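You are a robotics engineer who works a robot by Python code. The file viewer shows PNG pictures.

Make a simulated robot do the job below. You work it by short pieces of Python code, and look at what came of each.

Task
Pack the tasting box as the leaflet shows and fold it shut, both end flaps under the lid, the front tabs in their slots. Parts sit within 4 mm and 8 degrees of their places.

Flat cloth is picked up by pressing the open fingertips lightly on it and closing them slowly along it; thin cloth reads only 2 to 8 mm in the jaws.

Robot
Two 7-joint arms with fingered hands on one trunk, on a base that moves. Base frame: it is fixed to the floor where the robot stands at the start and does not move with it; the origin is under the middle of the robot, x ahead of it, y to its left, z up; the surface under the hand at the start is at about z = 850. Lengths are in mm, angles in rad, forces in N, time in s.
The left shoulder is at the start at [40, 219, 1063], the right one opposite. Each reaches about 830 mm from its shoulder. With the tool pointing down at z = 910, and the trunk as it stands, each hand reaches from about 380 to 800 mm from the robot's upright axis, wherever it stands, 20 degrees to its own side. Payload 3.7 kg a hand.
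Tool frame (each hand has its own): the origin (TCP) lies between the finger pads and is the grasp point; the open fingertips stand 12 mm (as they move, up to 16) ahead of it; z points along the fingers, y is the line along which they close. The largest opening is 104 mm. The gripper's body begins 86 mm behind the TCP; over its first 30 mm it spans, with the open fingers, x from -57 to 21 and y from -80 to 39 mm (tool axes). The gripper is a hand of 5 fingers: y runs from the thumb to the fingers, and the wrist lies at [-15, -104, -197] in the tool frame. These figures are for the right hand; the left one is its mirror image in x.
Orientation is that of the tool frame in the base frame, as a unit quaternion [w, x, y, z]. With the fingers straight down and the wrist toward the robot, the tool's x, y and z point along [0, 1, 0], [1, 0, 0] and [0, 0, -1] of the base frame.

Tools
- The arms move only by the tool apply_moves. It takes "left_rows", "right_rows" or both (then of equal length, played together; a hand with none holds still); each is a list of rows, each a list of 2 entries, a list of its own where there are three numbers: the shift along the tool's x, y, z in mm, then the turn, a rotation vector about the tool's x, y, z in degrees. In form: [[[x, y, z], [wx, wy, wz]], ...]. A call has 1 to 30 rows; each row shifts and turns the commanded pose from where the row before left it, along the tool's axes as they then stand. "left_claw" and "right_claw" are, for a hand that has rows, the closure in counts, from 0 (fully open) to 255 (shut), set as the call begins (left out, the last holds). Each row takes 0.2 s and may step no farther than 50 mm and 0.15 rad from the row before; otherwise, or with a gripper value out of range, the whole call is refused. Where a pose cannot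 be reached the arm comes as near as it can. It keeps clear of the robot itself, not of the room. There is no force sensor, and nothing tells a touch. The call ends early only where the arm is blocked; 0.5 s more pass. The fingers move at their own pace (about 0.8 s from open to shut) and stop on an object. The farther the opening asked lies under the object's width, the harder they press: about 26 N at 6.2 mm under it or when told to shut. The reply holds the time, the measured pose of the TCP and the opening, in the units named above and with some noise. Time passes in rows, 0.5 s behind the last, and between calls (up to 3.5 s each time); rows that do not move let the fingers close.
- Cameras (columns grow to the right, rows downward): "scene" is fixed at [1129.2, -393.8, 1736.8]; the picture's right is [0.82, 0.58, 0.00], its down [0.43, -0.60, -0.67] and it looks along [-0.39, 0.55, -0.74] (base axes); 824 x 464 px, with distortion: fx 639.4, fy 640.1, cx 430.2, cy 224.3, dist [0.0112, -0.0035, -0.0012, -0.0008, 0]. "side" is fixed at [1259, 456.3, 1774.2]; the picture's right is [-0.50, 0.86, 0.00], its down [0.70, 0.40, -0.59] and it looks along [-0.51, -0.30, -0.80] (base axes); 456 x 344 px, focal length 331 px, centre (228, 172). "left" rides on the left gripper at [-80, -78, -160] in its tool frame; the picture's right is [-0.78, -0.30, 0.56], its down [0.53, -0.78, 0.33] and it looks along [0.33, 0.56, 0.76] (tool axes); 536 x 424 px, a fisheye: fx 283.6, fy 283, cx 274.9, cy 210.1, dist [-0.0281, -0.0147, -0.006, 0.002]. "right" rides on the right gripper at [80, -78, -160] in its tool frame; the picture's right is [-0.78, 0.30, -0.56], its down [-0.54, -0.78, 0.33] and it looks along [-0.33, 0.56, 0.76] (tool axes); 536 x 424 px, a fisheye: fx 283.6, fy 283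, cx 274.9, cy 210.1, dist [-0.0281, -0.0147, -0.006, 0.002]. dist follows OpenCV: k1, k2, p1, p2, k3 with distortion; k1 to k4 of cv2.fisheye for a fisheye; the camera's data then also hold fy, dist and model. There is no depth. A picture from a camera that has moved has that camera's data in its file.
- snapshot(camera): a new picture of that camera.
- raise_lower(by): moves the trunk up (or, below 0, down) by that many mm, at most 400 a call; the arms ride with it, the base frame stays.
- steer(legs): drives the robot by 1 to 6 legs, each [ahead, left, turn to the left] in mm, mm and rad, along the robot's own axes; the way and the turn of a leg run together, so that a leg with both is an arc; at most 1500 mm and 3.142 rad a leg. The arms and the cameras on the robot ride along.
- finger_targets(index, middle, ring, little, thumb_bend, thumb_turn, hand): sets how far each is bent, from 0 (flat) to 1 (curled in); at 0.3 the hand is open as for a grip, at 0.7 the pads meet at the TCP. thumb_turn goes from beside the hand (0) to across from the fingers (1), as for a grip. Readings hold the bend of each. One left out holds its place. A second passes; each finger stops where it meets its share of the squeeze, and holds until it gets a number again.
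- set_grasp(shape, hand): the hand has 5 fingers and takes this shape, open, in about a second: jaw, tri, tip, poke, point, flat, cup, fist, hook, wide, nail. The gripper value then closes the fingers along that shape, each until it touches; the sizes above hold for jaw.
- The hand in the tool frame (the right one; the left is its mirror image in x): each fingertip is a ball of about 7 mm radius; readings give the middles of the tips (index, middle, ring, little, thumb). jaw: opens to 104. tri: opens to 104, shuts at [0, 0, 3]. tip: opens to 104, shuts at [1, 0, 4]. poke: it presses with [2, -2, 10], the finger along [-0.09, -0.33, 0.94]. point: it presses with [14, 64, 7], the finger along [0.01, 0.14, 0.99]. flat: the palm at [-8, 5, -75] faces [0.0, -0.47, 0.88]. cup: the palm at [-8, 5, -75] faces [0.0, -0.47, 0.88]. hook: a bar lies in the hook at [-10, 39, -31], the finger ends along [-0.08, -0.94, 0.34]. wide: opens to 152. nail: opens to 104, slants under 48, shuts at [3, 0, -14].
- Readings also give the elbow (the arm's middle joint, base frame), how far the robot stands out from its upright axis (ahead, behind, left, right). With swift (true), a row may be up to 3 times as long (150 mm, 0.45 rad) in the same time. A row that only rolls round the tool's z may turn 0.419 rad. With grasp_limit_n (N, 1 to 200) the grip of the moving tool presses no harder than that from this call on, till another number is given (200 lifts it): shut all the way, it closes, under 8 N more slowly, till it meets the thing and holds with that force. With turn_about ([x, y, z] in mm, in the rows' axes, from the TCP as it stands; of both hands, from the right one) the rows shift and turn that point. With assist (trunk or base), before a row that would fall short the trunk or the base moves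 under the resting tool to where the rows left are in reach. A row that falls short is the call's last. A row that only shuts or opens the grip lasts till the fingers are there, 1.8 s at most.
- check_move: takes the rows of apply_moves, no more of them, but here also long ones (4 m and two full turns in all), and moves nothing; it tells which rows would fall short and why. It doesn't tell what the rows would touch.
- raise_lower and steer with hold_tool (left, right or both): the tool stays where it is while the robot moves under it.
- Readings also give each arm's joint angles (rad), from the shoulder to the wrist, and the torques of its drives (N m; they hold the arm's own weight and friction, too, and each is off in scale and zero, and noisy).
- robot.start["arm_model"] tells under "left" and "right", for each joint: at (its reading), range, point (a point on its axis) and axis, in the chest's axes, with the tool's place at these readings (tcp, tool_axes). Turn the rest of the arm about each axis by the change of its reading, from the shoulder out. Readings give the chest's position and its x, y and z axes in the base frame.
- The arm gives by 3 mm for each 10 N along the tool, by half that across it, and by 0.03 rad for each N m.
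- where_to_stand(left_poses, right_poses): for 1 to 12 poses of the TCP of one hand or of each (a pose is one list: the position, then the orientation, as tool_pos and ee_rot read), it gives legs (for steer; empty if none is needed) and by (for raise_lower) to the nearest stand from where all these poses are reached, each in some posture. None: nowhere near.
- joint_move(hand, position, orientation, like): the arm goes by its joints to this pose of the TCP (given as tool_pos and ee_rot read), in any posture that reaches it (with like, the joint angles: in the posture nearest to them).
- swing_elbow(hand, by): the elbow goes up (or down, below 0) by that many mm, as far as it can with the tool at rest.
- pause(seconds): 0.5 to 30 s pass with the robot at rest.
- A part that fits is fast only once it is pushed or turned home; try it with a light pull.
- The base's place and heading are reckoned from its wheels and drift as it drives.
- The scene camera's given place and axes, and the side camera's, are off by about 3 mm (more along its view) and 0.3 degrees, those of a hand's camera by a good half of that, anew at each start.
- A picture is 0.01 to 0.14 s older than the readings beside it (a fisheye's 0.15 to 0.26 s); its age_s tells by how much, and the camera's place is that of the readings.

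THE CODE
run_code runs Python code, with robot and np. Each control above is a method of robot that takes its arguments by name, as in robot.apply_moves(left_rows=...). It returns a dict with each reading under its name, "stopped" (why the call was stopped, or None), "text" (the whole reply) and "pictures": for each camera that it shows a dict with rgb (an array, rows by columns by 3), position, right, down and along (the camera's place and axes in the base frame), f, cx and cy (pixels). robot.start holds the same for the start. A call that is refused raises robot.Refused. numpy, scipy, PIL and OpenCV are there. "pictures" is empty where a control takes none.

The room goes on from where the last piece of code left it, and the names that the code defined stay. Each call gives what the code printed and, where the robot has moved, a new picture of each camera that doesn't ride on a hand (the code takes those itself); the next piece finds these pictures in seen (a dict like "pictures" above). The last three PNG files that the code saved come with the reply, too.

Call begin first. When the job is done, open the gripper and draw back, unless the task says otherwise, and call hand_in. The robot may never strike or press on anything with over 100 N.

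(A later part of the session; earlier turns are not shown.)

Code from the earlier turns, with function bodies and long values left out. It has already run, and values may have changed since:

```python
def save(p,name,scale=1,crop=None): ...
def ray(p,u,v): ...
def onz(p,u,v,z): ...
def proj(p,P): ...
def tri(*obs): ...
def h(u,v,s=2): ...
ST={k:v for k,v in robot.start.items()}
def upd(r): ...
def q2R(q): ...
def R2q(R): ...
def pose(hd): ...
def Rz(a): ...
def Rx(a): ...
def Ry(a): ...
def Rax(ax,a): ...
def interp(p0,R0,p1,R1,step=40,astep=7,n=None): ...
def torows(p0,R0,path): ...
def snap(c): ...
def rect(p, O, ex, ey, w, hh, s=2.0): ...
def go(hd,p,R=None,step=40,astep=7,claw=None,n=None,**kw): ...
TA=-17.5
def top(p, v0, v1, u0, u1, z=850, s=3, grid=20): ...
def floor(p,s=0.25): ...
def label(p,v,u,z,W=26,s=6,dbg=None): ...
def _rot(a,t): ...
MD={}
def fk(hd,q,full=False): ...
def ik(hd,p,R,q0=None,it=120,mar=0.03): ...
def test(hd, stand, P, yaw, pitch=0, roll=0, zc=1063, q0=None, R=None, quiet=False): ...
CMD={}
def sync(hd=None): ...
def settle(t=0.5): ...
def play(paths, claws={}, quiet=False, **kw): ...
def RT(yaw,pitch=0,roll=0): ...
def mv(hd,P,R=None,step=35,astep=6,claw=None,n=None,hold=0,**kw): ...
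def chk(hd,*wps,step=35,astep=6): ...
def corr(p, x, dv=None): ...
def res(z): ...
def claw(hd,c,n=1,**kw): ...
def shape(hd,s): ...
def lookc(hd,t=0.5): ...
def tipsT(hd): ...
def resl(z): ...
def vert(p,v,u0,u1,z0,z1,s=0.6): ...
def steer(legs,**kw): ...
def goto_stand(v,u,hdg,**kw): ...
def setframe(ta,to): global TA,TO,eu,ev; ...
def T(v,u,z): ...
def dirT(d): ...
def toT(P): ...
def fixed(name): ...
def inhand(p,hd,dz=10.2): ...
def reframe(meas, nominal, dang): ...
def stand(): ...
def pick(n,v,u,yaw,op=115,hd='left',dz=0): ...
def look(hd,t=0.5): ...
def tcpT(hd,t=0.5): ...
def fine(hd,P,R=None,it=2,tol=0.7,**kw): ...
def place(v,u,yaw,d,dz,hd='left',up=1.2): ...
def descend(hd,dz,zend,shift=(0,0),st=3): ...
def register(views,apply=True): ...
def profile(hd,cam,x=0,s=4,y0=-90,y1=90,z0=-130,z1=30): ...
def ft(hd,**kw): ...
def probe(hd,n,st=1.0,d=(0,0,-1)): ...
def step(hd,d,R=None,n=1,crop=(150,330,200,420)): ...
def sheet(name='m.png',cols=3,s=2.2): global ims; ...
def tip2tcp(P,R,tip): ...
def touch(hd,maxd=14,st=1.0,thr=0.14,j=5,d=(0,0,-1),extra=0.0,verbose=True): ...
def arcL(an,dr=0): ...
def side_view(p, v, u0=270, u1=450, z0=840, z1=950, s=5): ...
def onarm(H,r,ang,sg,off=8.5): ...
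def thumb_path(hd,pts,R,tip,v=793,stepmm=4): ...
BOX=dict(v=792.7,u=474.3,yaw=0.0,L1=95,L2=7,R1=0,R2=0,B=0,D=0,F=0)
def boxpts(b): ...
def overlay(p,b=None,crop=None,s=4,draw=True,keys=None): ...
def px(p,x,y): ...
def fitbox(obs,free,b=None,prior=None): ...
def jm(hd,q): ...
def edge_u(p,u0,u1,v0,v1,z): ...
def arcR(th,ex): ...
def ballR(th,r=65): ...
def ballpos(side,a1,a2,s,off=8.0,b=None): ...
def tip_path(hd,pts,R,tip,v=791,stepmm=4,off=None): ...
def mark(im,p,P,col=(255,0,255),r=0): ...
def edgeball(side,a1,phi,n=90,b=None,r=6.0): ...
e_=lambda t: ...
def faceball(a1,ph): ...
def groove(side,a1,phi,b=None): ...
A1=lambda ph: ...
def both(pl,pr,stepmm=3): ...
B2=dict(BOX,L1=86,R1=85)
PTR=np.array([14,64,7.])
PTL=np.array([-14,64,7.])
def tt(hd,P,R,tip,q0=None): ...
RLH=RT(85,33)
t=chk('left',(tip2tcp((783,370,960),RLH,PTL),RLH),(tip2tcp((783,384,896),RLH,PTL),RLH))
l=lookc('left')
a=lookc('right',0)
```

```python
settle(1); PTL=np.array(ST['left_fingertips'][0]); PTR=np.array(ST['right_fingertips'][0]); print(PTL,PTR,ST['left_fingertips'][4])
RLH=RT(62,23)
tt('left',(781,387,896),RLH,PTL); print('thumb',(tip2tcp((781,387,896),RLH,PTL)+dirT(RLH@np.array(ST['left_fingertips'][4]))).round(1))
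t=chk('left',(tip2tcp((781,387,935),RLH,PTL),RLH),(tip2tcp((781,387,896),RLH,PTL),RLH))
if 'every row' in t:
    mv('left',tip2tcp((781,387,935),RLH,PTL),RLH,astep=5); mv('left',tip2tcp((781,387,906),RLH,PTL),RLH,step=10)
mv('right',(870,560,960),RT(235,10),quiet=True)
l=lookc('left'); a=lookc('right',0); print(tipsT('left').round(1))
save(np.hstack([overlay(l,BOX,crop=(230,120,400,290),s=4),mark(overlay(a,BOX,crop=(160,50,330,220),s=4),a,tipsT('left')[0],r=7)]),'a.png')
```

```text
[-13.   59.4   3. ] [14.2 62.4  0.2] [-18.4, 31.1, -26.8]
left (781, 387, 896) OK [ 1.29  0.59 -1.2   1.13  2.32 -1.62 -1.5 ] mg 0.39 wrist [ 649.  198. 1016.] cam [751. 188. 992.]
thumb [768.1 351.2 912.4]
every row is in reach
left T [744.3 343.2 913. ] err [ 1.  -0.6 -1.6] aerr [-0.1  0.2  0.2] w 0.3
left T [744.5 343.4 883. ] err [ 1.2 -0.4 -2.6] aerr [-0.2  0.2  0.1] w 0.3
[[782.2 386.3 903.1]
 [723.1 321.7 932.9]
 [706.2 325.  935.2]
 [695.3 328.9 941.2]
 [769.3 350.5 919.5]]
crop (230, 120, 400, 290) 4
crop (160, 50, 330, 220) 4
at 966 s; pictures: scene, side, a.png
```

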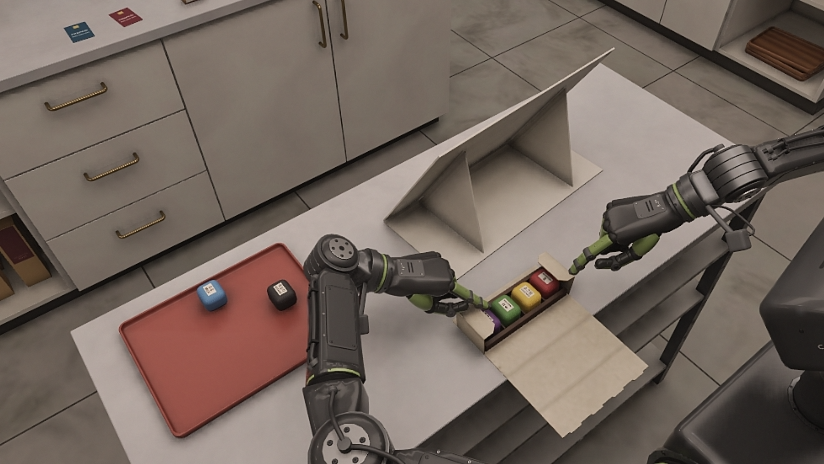

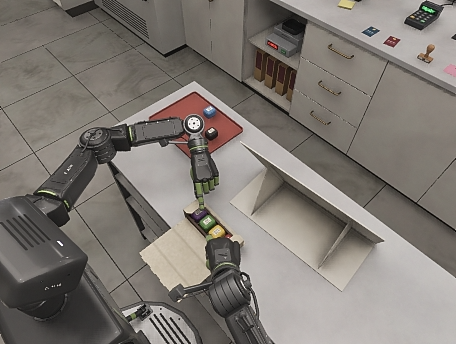

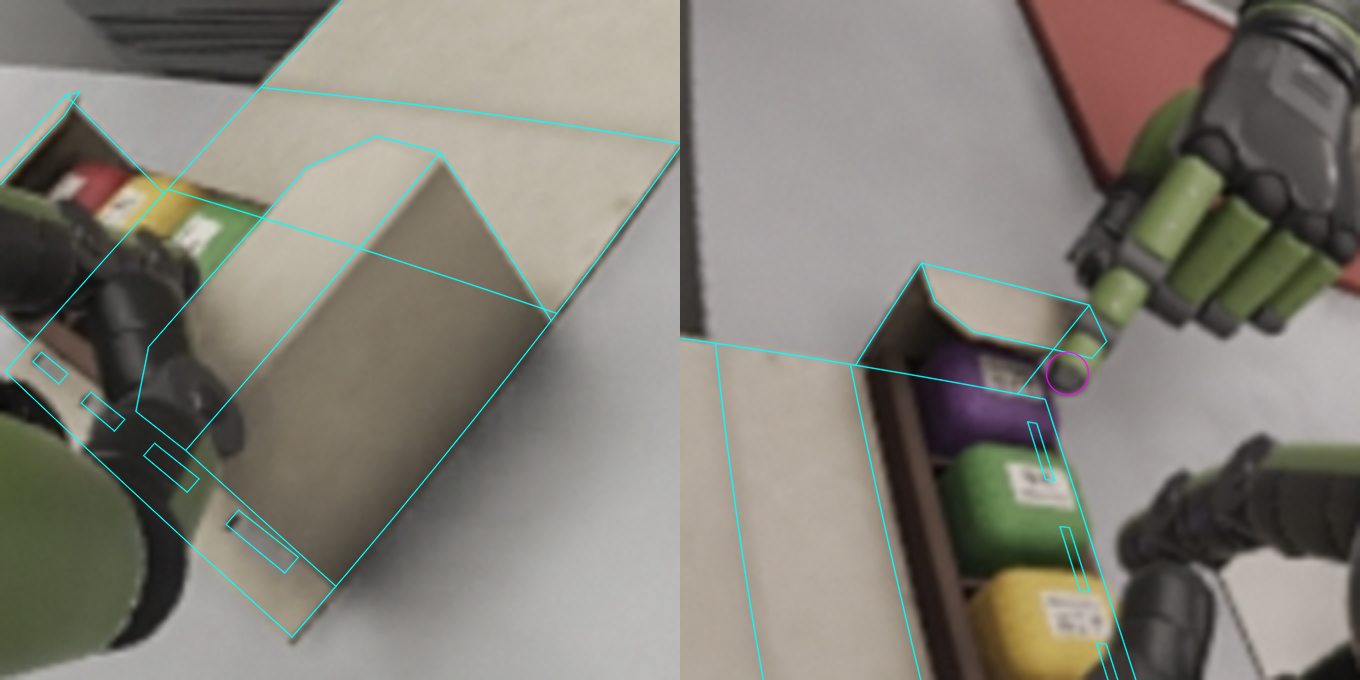

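```python
mv('left',tip2tcp((785.5,384.5,904),RLH,PTL),RLH,step=3)
for i in range(9):
    c=toT(CMD['left'][0])+[0,0,-1.3]; mv('left',c,n=1,quiet=True); l=lookc('left',0.5)
    print((c+dirT(RLH@PTL)).round(1),toT(l['tcp']+l['R']@PTL).round(1),ST['left_fingertips'][0],np.array(ST['left_joint torques'])[[0,1,3,4,5,6]])
a=lookc('right',0)
save(np.hstack([overlay(l,BOX,crop=(230,120,400,290),s=4),mark(overlay(a,BOX,crop=(160,50,330,220),s=4),a,tipsT('left')[0],r=7)]),'a.png')
```

```text
left T [747.5 340.1 883.7] err [-0.3 -1.2  0.1] aerr [-0.2  0.2  0.1] w 0.3
[785.5 384.5 902.7] [784.1 383.8 901.5] [-13.0, 59.4, 3.0] [14.59  1.57  0.29  0.94  0.02 -0.06]
[785.5 384.5 901.4] [784.7 384.  899.4] [-14.2, 63.2, -0.2] [14.79  2.19  0.64  1.05  0.02 -0.05]
[785.5 384.5 900.1] [786.1 384.  897.4] [-14.2, 63.2, -0.2] [14.58  1.36  0.43  1.07  0.01 -0.07]
[785.5 384.5 898.8] [785.9 383.3 896.2] [-14.2, 63.2, -0.2] [14.5   1.58  0.38  1.02  0.04 -0.07]
[785.5 384.5 897.5] [784.8 384.  895. ] [-14.2, 63.2, -0.2] [14.57  1.98  0.47  1.04  0.04 -0.05]
[785.5 384.5 896.2] [786.  383.9 892.7] [-14.2, 63.2, -0.2] [14.74  1.72  0.52  1.05  0.03 -0.04]
[785.5 384.5 894.9] [785.  385.  892.7] [-14.2, 63.2, -0.2] [14.58  1.64  0.42  1.02  0.03 -0.06]
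[785.5 384.5 893.6] [785.5 383.2 891.2] [-14.4, 62.4, 0.3] [14.16  1.42  0.07  0.89  0.   -0.07]
[785.5 384.5 892.3] [785.6 384.2 890.5] [-14.2, 63.1, 0.4] [13.24  1.48  0.47  0.59 -0.05 -0.09]
crop (230, 120, 400, 290) 4
crop (160, 50, 330, 220) 4
at 976 s; pictures: scene, side, a.png
```

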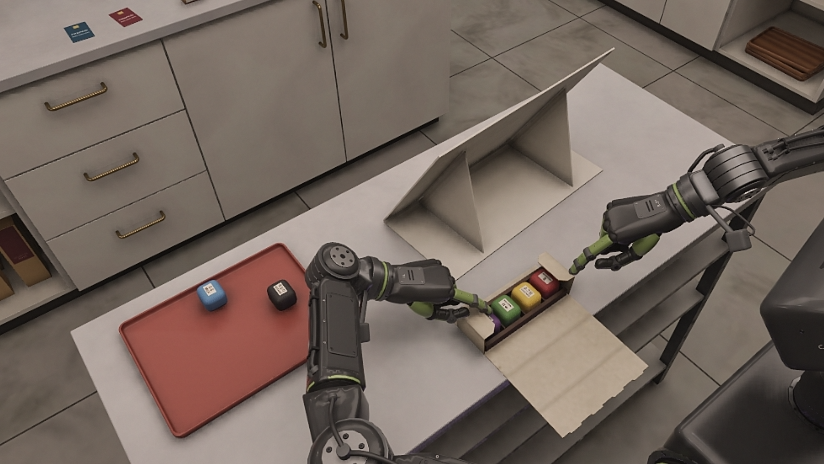

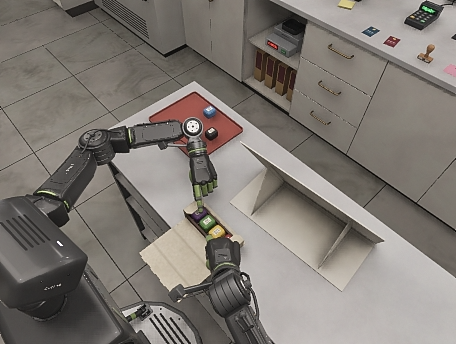

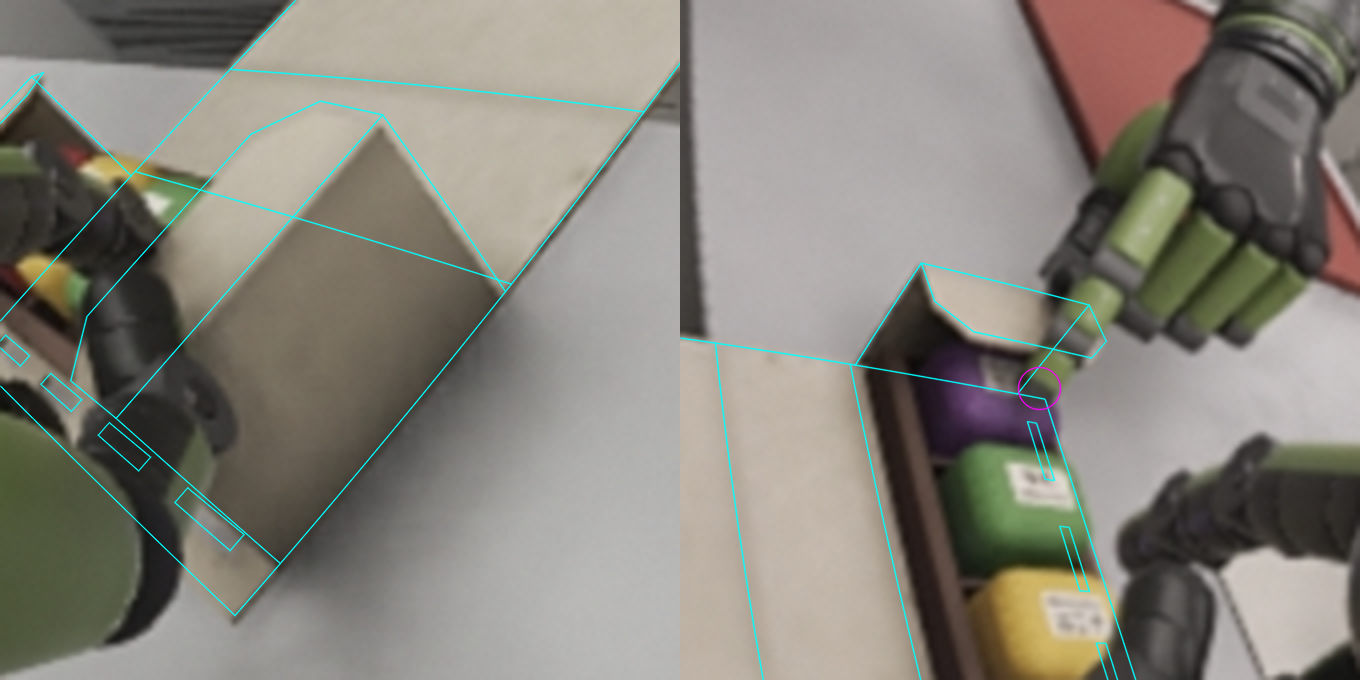

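```python
c=toT(CMD['left'][0])+[0,0,-0.9]; mv('left',c,n=1,quiet=True)
PTL=np.array([-14.2,63,0.]); PTR=np.array([14.2,63,0.])
RRD=RT(270,50)
wp=[((880,600,960),RT(262,30)),((972,585,900),RRD),((972,575,822),RRD),((972,523,822),RRD)]
t=chk('right',*[(tip2tcp(P,R,PTR),R) for P,R in wp])
if 'every row' in t:
    for P,R in wp[:2]: mv('right',tip2tcp(P,R,PTR),R,astep=5)
print(ST['right_joint angles'],toT(np.array(ST['right_elbow'])),tipsT('right').round(1))
l=lookc('left'); a=lookc('right',0); save(np.hstack([l['rgb'],a['rgb']]),'a.png',1.5)
```

```text
every row is in reach
right T [874.3 653.7 927.7] err [ 0.7 -2.3 -0.8] aerr [-0.2 -0.3 -0.2] w 96.2
right T [960.6 624.1 856.4] err [ 2.8 -1.3  4.7] aerr [ 0.2 -0.2 -0.2] w 96.2
[-0.298, 0.7, 0.253, 2.162, 2.229, -1.379, -1.248] [1224.76  890.28  833.1 ] [[974.6 583.6 903.9]
 [950.4 672.8 888.7]
 [936.9 677.8 890.4]
 [923.7 681.2 893.2]
 [979.  624.7 897.7]]
at 983 s; pictures: scene, side, a.png
```

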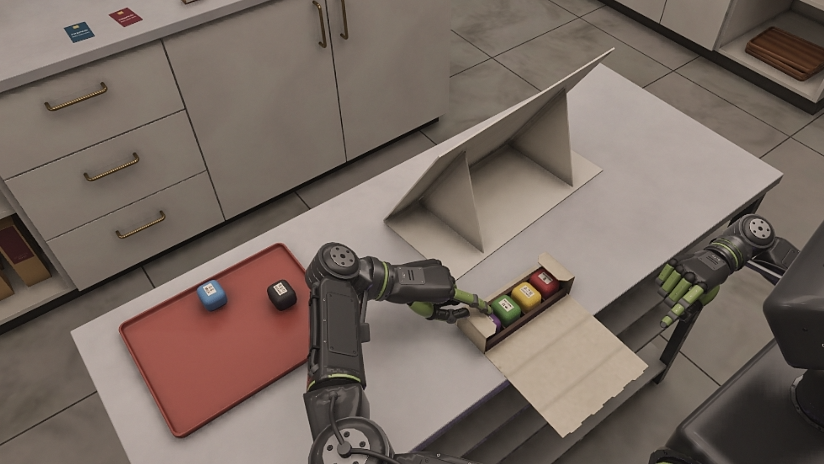

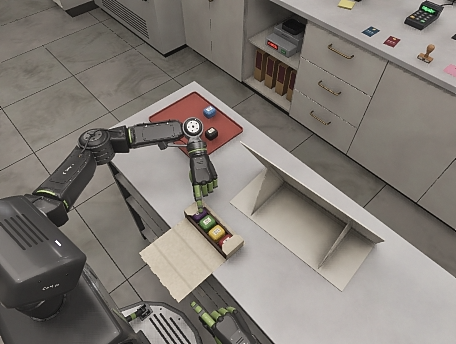

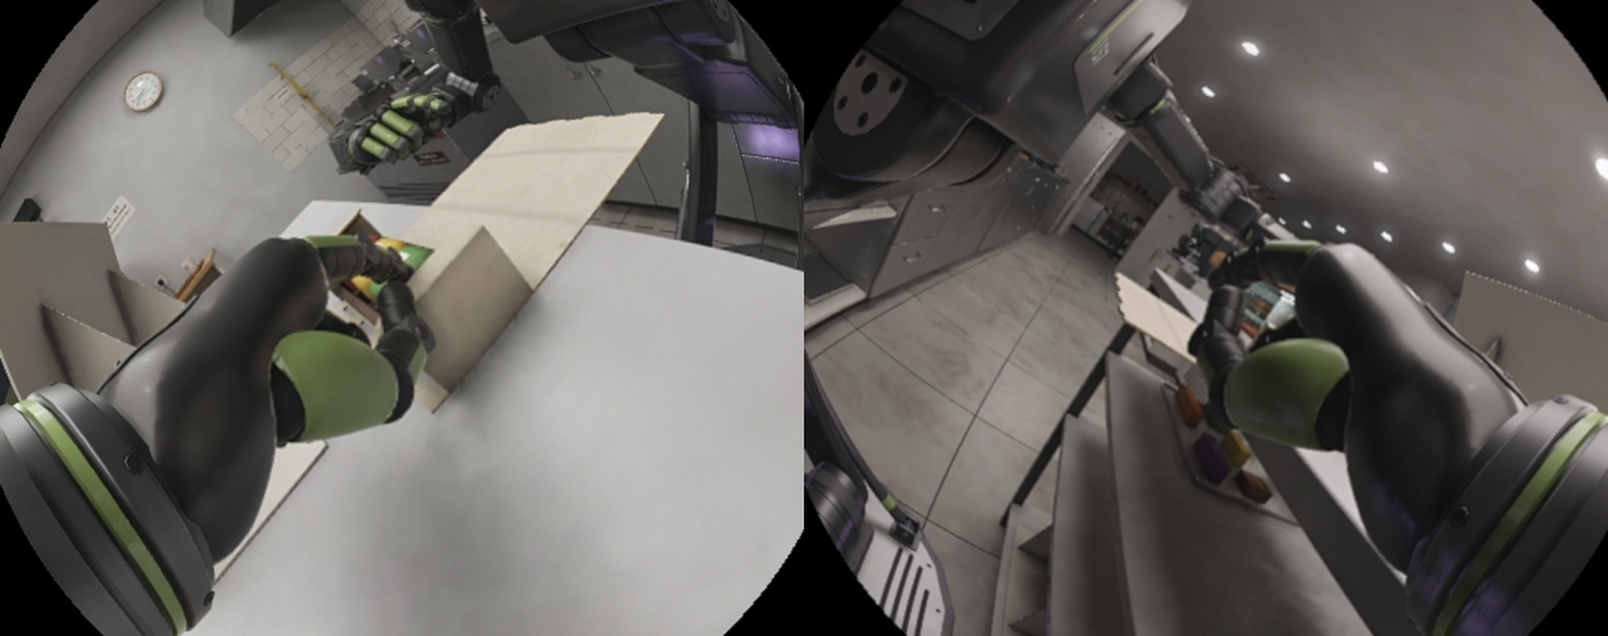

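```python
mv('right',tip2tcp((974,575,860),RRD,PTR),RRD,step=15); mv('right',tip2tcp((974,570,814),RRD,PTR),RRD,step=15)
print(tipsT('right')[0].round(1),toT(np.array(ST['right_elbow'])))
mv('right',tip2tcp((974,524,814),RRD,PTR),RRD,step=10)
l=lookc('left'); a=lookc('right',0); print(tipsT('right').round(1)); 
save(np.hstack([overlay(l,BOX,crop=(230,40,480,290),s=3),mark(overlay(a,BOX,crop=(130,100,380,350),s=3),a,tipsT('right')[0],r=7)]),'a.png')
```

```text
right T [963.  612.7 812.1] err [ 3.2 -2.8  0.4] aerr [-0.  -0.1 -0.2] w 96.2
right T [959.  609.1 766.8] err [-0.8 -1.4  1.1] aerr [ 0.1 -0.2 -0.2] w 96.2
[973.  568.7 814.4] [1234.44  856.81  807.7 ]
right T [960.  563.9 767.4] err [ 0.2 -0.6  1.7] aerr [ 0.1 -0.2 -0.2] w 96.2
[[974.1 523.3 814.9]
 [949.9 612.5 799.4]
 [936.4 617.4 801.2]
 [923.2 620.9 803.9]
 [978.4 564.3 808.6]]
crop (230, 40, 480, 290) 3
crop (130, 100, 380, 350) 3
at 988 s; pictures: scene, side, a.png
```

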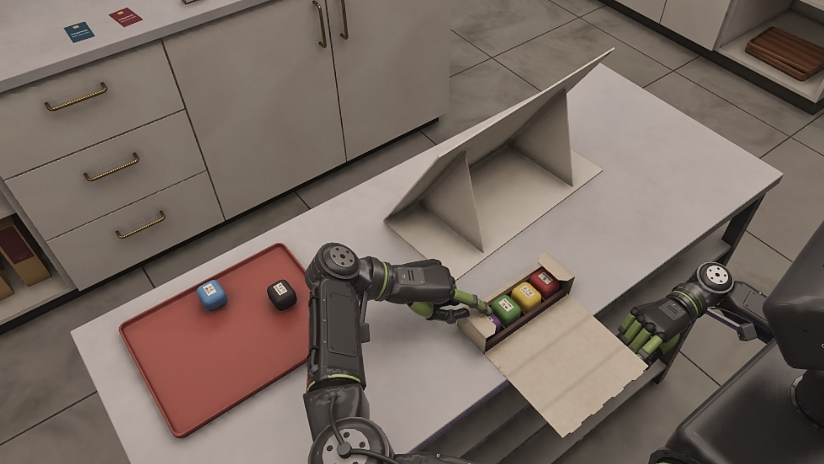

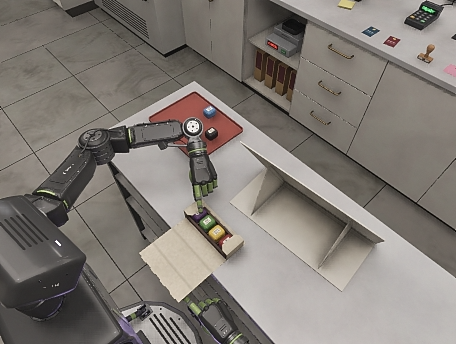

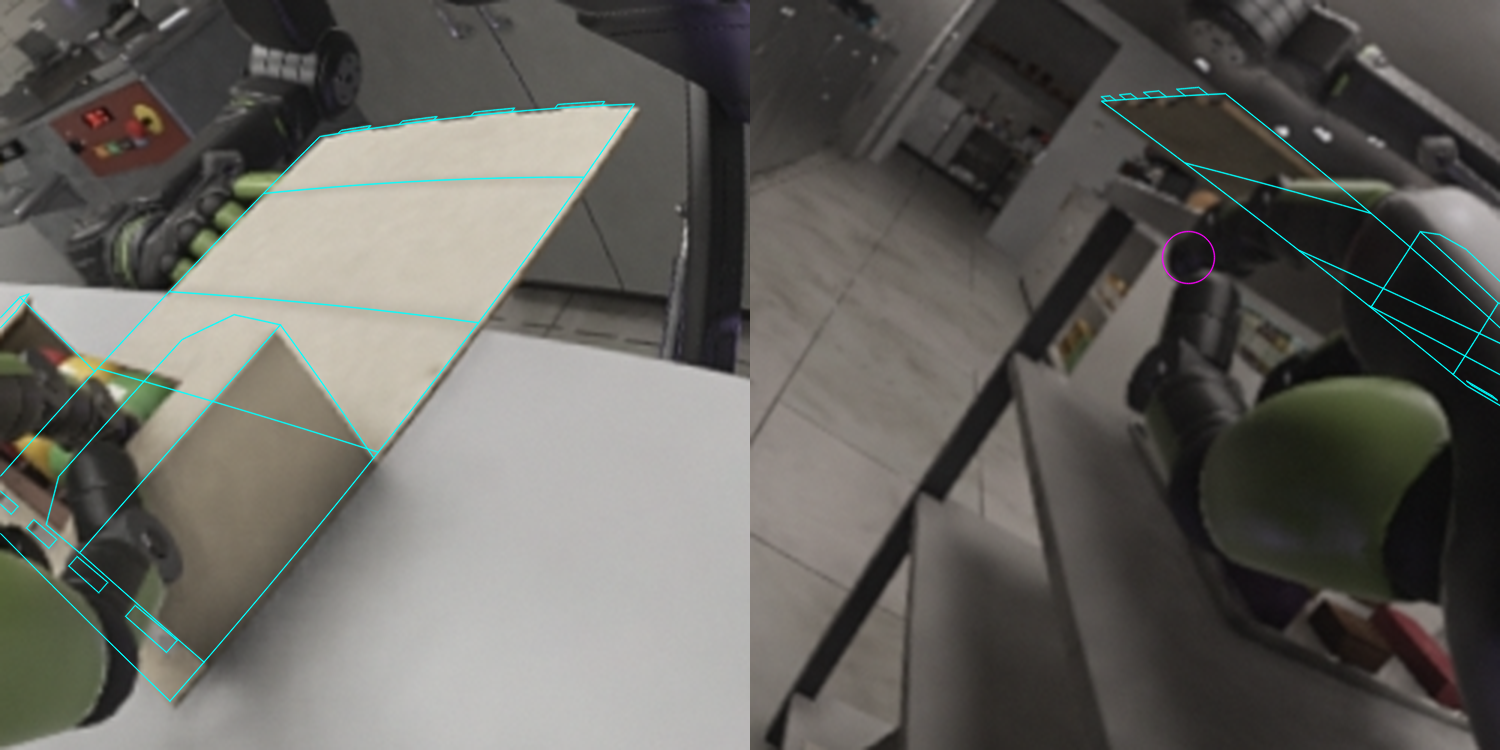

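```python
def rod(th,r=149,u=523.5,Hh=(826,851)):
    return (Hh[0]+r*np.cos(np.radians(th)),u,Hh[1]+r*np.sin(np.radians(th))-12.5)
def rodplay(pts,R=None,tip=None,stepmm=8):
    R=RRD if R is None else R; tip=PTR if tip is None else tip
    pa=[]; p0,R0=CMD['right']
    for P in pts:
        p1=T(*tip2tcp(P,R,tip)); pa+=interp(p0,R0,p1,R,stepmm,4); p0,R0=p1,R
    return play({'right':pa},quiet=True)
ims=[]
for ths,ang in [(range(-7,16,2),(10,10,2)),(range(18,46,3),(34,20,5))]:
    rodplay([rod(t) for t in ths]); l=lookc('left'); print(tipsT('right')[0].round(1),np.array(ST['right_joint torques']))
    ims.append(overlay(l,dict(BOX,B=ang[0],D=ang[1],F=ang[2]),crop=(200,0,480,290),s=2.8))
sheet(cols=2,s=1)
```

```text
[967.8 522.5 879. ] [3.12 2.3  5.9  7.94 1.55 0.58 0.34]
crop (200, 0, 480, 290) 2.8
[929.3 520.8 945.4] [5.9  3.13 6.43 6.84 1.32 0.86 0.3 ]
crop (200, 0, 480, 290) 2.8
at 995 s; pictures: scene, side, m.png
```

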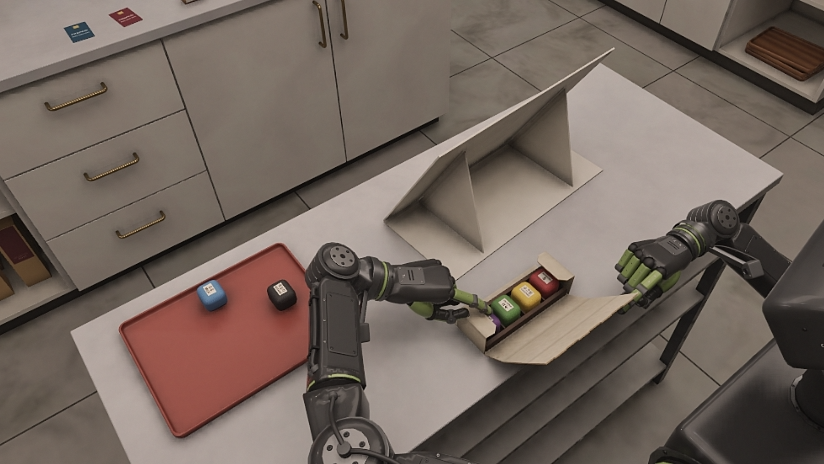

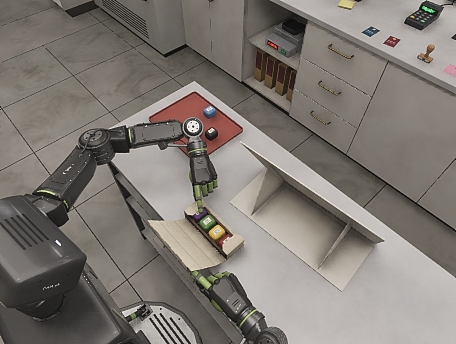

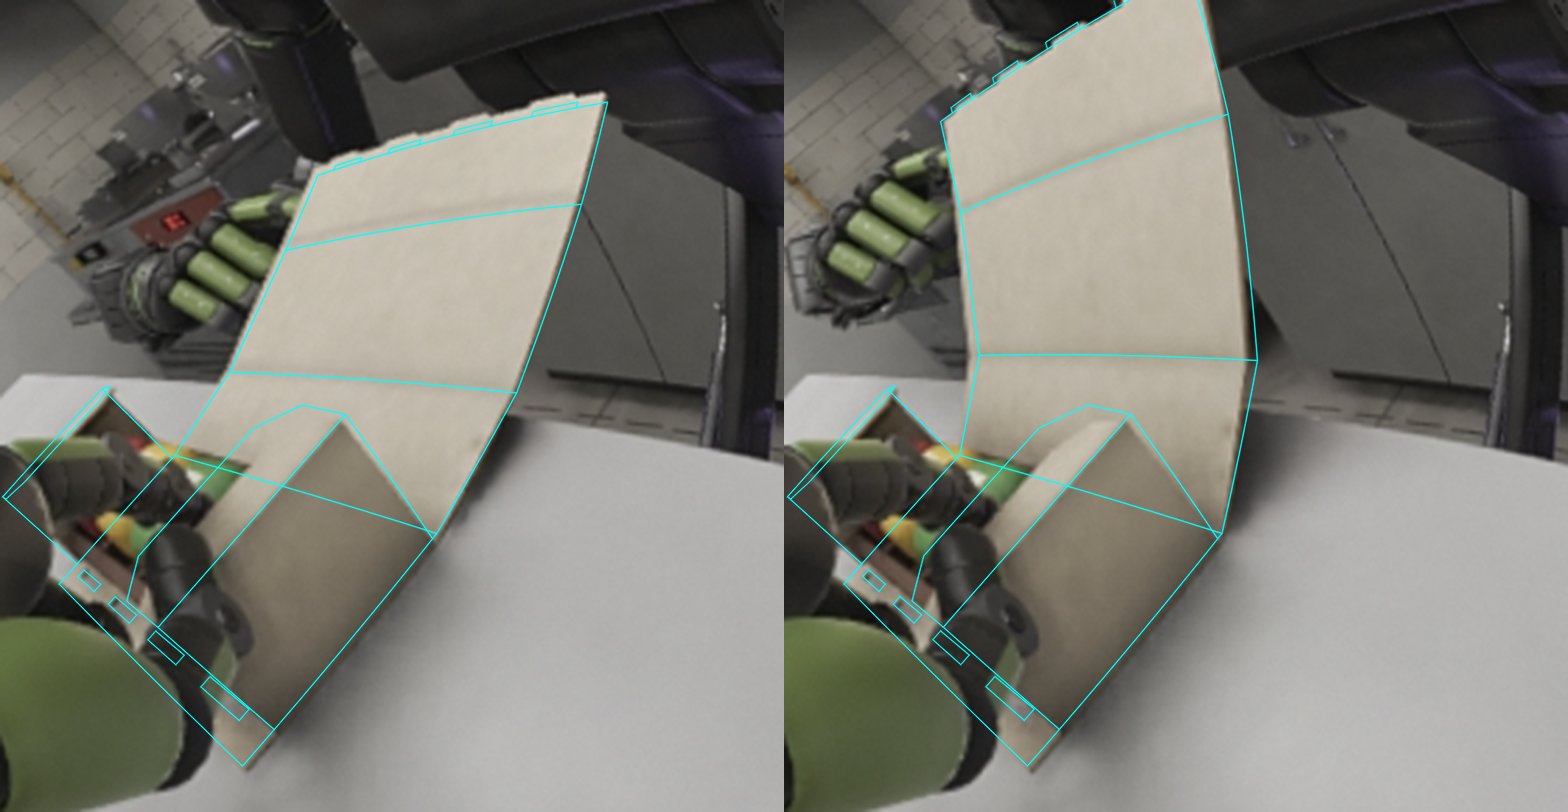

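```python
ims=[]
for ths,ang in [(range(48,76,3),(67,18,5)),(range(78,97,3),(88,18,5))]:
    rodplay([rod(t,u=523) for t in ths]); l=lookc('left'); print(tipsT('right')[0].round(1),np.array(ST['right_joint torques']))
    ims.append(overlay(l,dict(BOX,B=ang[0],D=ang[1],F=ang[2]),crop=(170,0,450,290),s=2.8))
sheet(cols=2,s=1); a=lookc('right',0); save(overlay(a,dict(BOX,B=ang[0],D=ang[1],F=ang[2]),s=3),'a.png')
```

```text
[863.5 518.7 983.1] [8.84 2.79 6.86 6.16 1.14 0.81 0.32]
crop (170, 0, 450, 290) 2.8
[810.7 522.2 987. ] [10.01  1.71  7.24  7.12  1.05  0.82  0.34]
crop (170, 0, 450, 290) 2.8
crop (154, 141, 340, 370) 3
at 1001 s; pictures: scene, side, m.png, a.png
```

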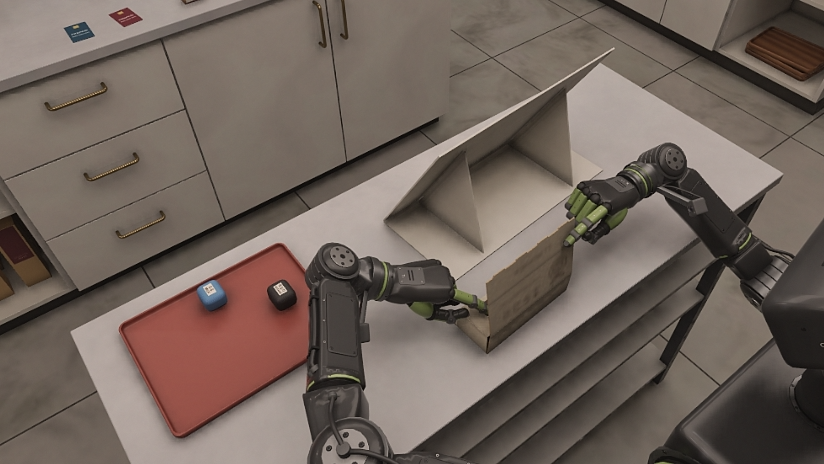

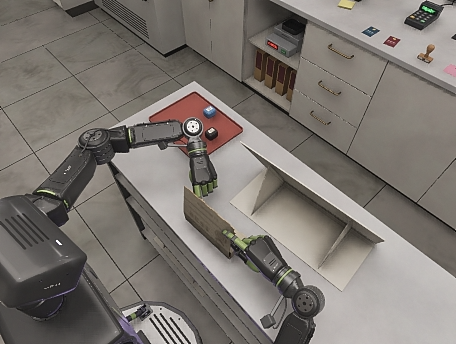

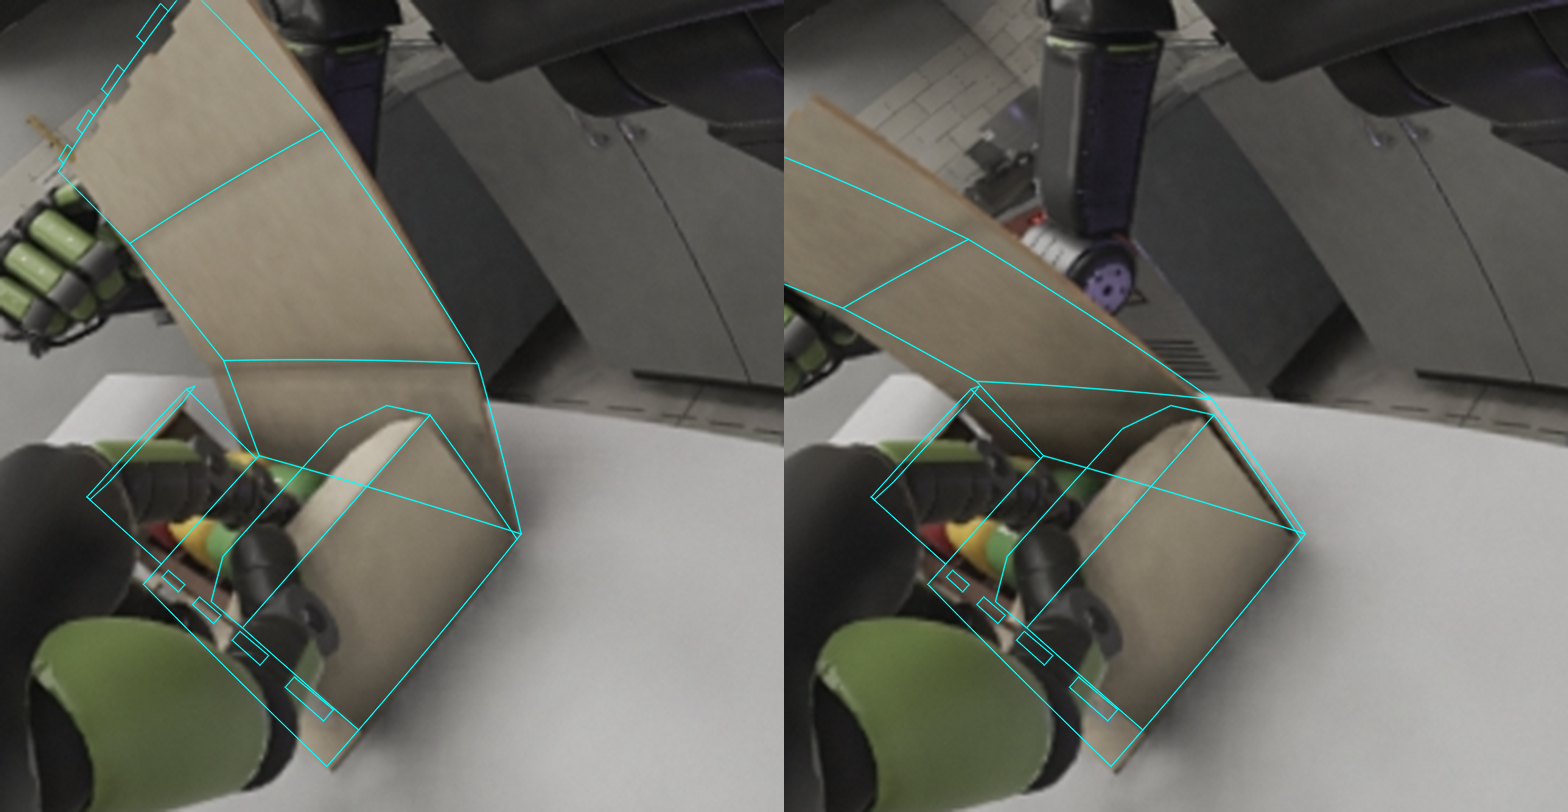

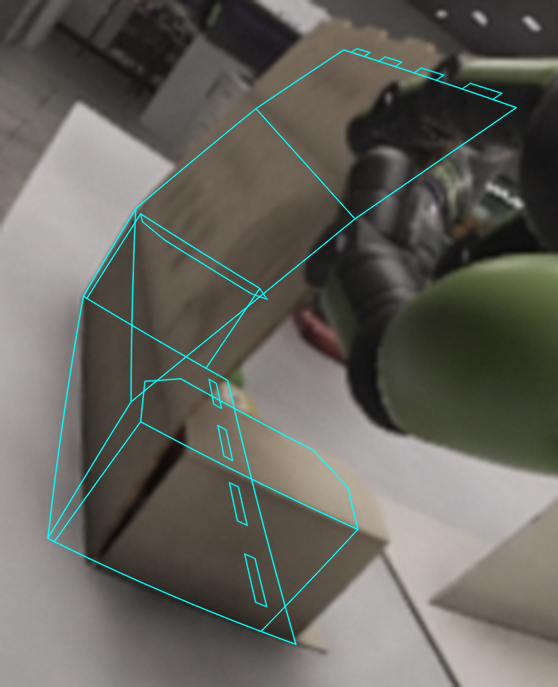

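```python
l['crop']=((170,0,450,290),2.8)
obs=[(a,'bR',89,563),(a,'fR',326,650),(a,'R1f',387,542),(a,'R1b',188,425),(a,'R0f',299,636),(a,'FL',327,22),(l,'bL',1300-784,534),(l,'fL',1115-784,772),(l,'L1b',1208-784,418),(l,'FL',815-784,97)]
obs=obs[:-1]
B2=fitbox(obs,['v','u','yaw','R1','L1','B','D'],dict(BOX,B=90,D=15,F=4))
save(np.hstack([overlay(l,B2,crop=(150,0,450,290),s=2.8),overlay(a,B2,crop=(100,100,400,390),s=2.8)]),'a.png')
print(np.array(ST['left_joint torques']))
```

```text
{'v': 783.6, 'u': 444.8, 'yaw': 4.3, 'L1': 85.5, 'L2': 89, 'R1': 90.7, 'R2': 87, 'B': 96.6, 'D': -1.2, 'F': 4} res [ 0.2 -0.3  0.3 -0.6 -0.1 -4.2 -1.   4.4 -1.5  0.7 -0.5  0.5 -0.7  0.3 -0.4  0.7  0.1 -0.5]
crop (150, 0, 450, 290) 2.8
crop (100, 100, 400, 390) 2.8
[13.06  1.81  5.48  0.09  0.35  0.11 -0.13]
at 1001 s; pictures: a.png
```

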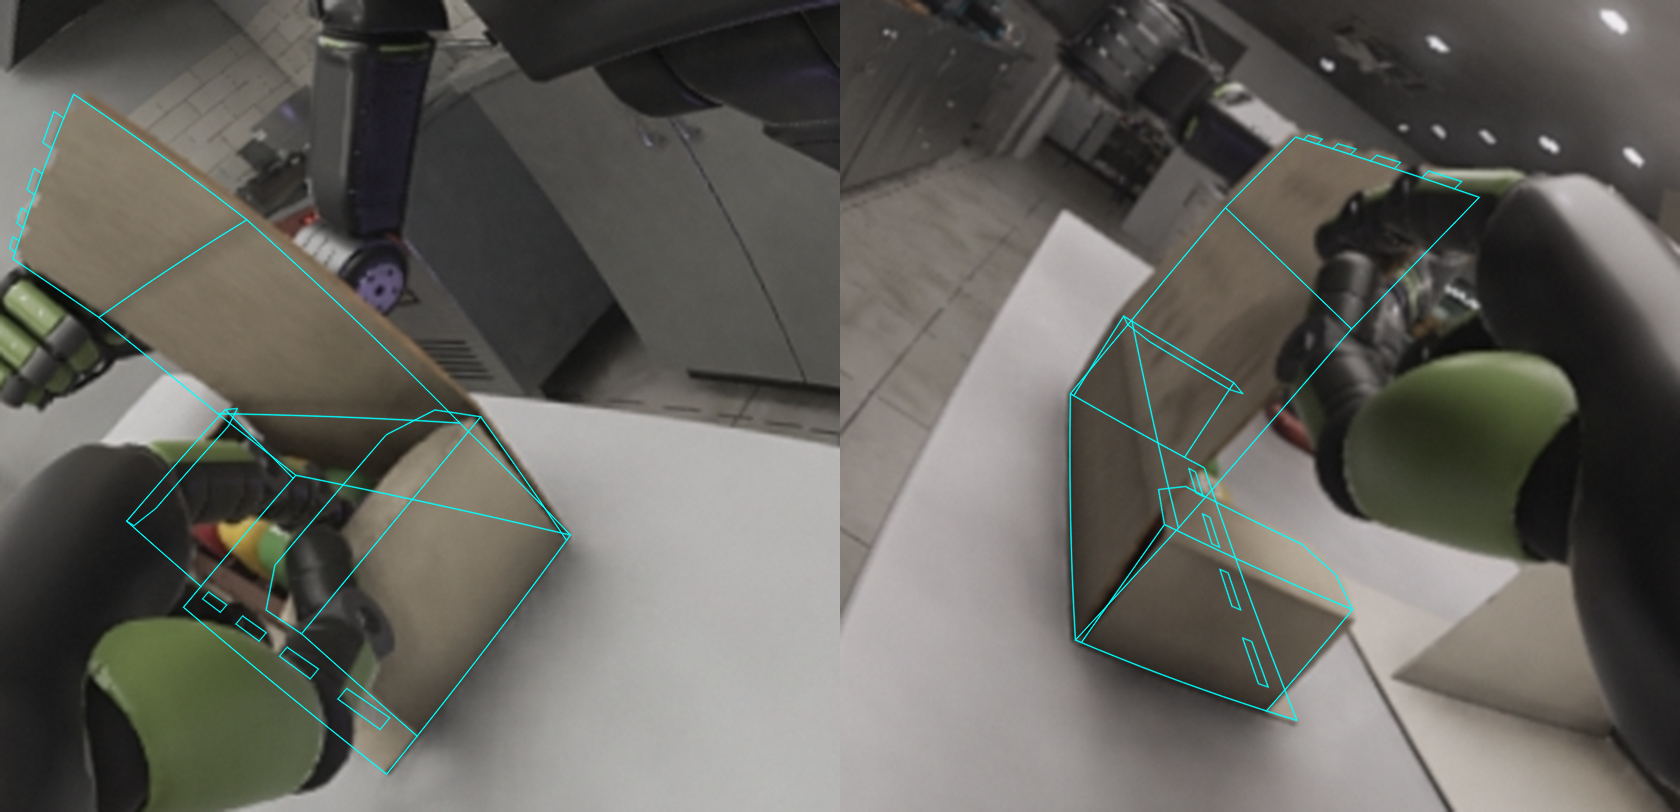

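```python
BOX.update(v=783.6,u=444.8,yaw=4.3,L1=86,R1=87)
rodplay([rod(t,u=524,Hh=(815,851)) for t in range(88,49,-4)])
print(tipsT('right')[0].round(1))
P0=np.array(rod(52,u=524,Hh=(815,851))); rodplay([P0+[6,15,0],P0+[12,60,10]],stepmm=15)
l=lookc('left'); a=lookc('right',0)
B2=dict(BOX,B=62,D=0,F=0)
save(np.hstack([overlay(l,B2,crop=(150,0,450,290),s=2.8),overlay(a,B2,crop=(100,100,400,390),s=2.8)]),'a.png')
```

```text
[904.9 522.  956.1]
crop (150, 0, 450, 290) 2.8
crop (100, 100, 400, 390) 2.8
at 1007 s; pictures: scene, side, a.png
```

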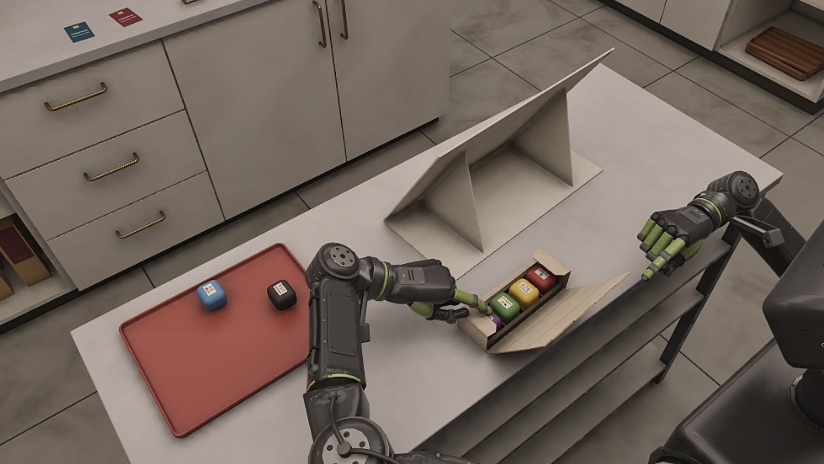

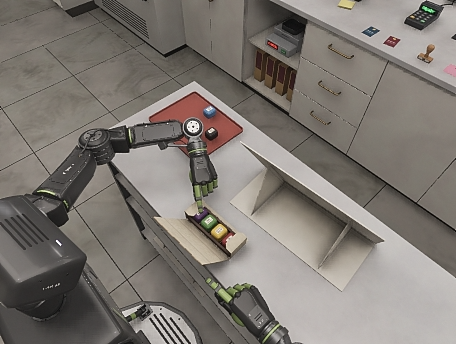

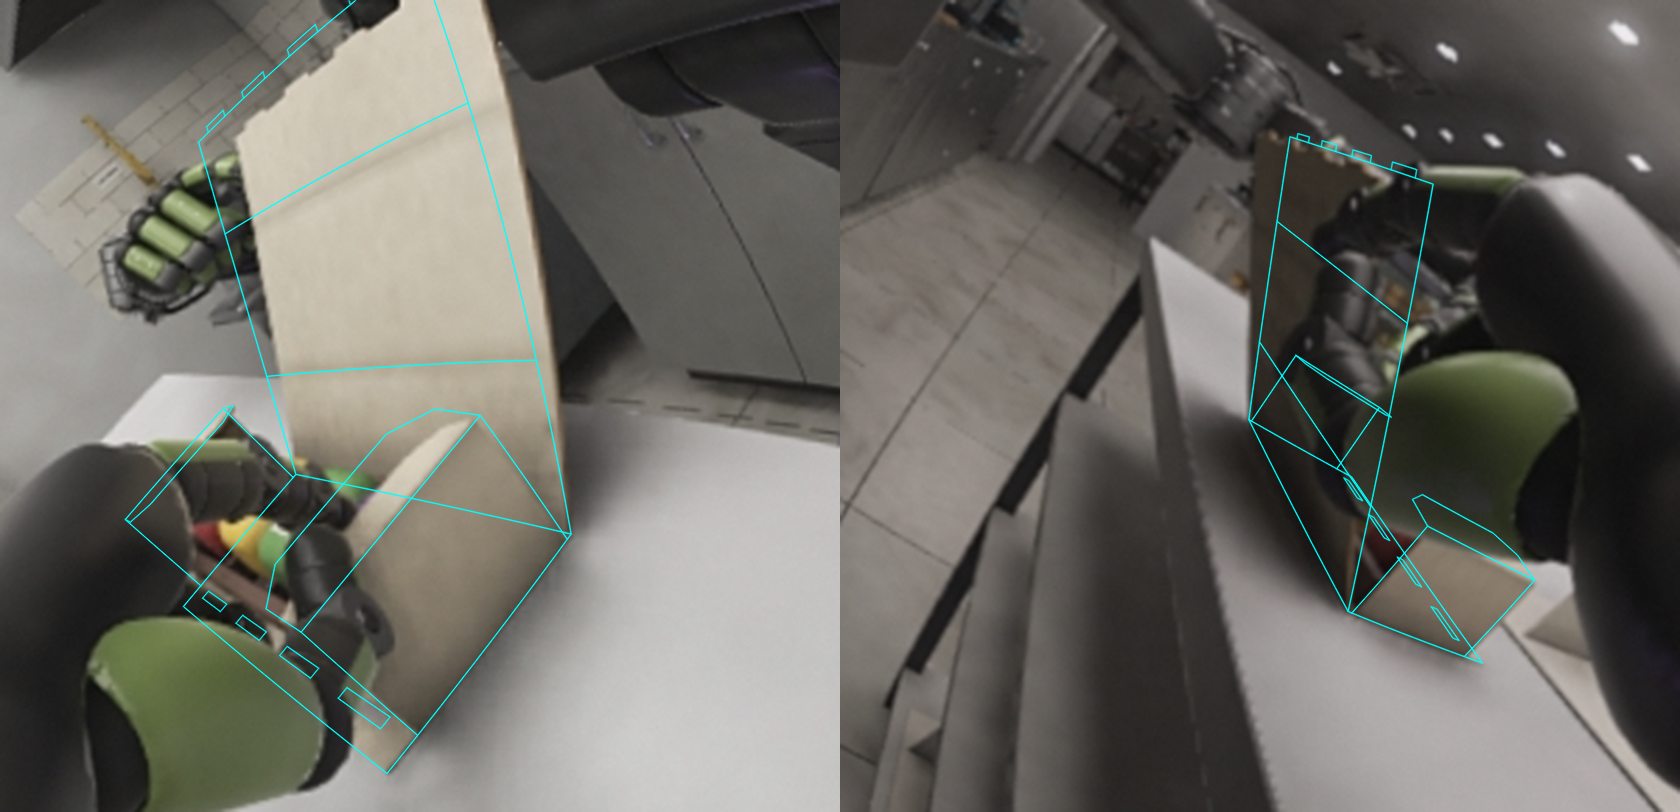

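```python
BOX.update(B=57,D=0,F=0)
c=toT(CMD['left'][0]); mv('left',c+[0,0,6],step=2,quiet=True); mv('left',c+[0,-6,45],step=12,quiet=True)
shape('left','poke'); claw('left',255,n=2); shape('right','poke'); claw('right',255,n=2)
TPL=np.array([-2,0,3.]); TP=np.array([2,0,3.])
RV=RT(65,5)
t=chk('left',((735,385,935),RV))
if 'every row' in t: mv('left',(735,385,935),RV,astep=5)
RV2=RT(290,8)
t=chk('right',((850,640,960),RT(275,25)),((735,545,935),RV2))
if 'every row' in t: mv('right',(850,640,960),RT(275,25),quiet=True); mv('right',(735,545,935),RV2)
l=lookc('left'); a=lookc('right',0); print(toT(l['position']),toT(a['position']))
save(np.hstack([l['rgb'],a['rgb']]),'a.png',1.5)
save(np.vstack([top(l,720,840,335,555,851.5,5),top(a,720,840,335,555,851.5,5)]),'b.png')
```

```text
every row is in reach
left T [734.4 383.2 932.5] err [-0.6 -1.8 -2.5] aerr [-0.3  0.3  0.2] w 0.3
every row is in reach
right T [732.6 545.5 934.6] err [-2.4  0.5 -0.4] aerr [-0.  -0.1  0.3] w 0.1
[ 768.36  266.66 1084.82] [ 773.9   663.97 1084.57]
at 1019 s; pictures: scene, side, a.png, b.png
```

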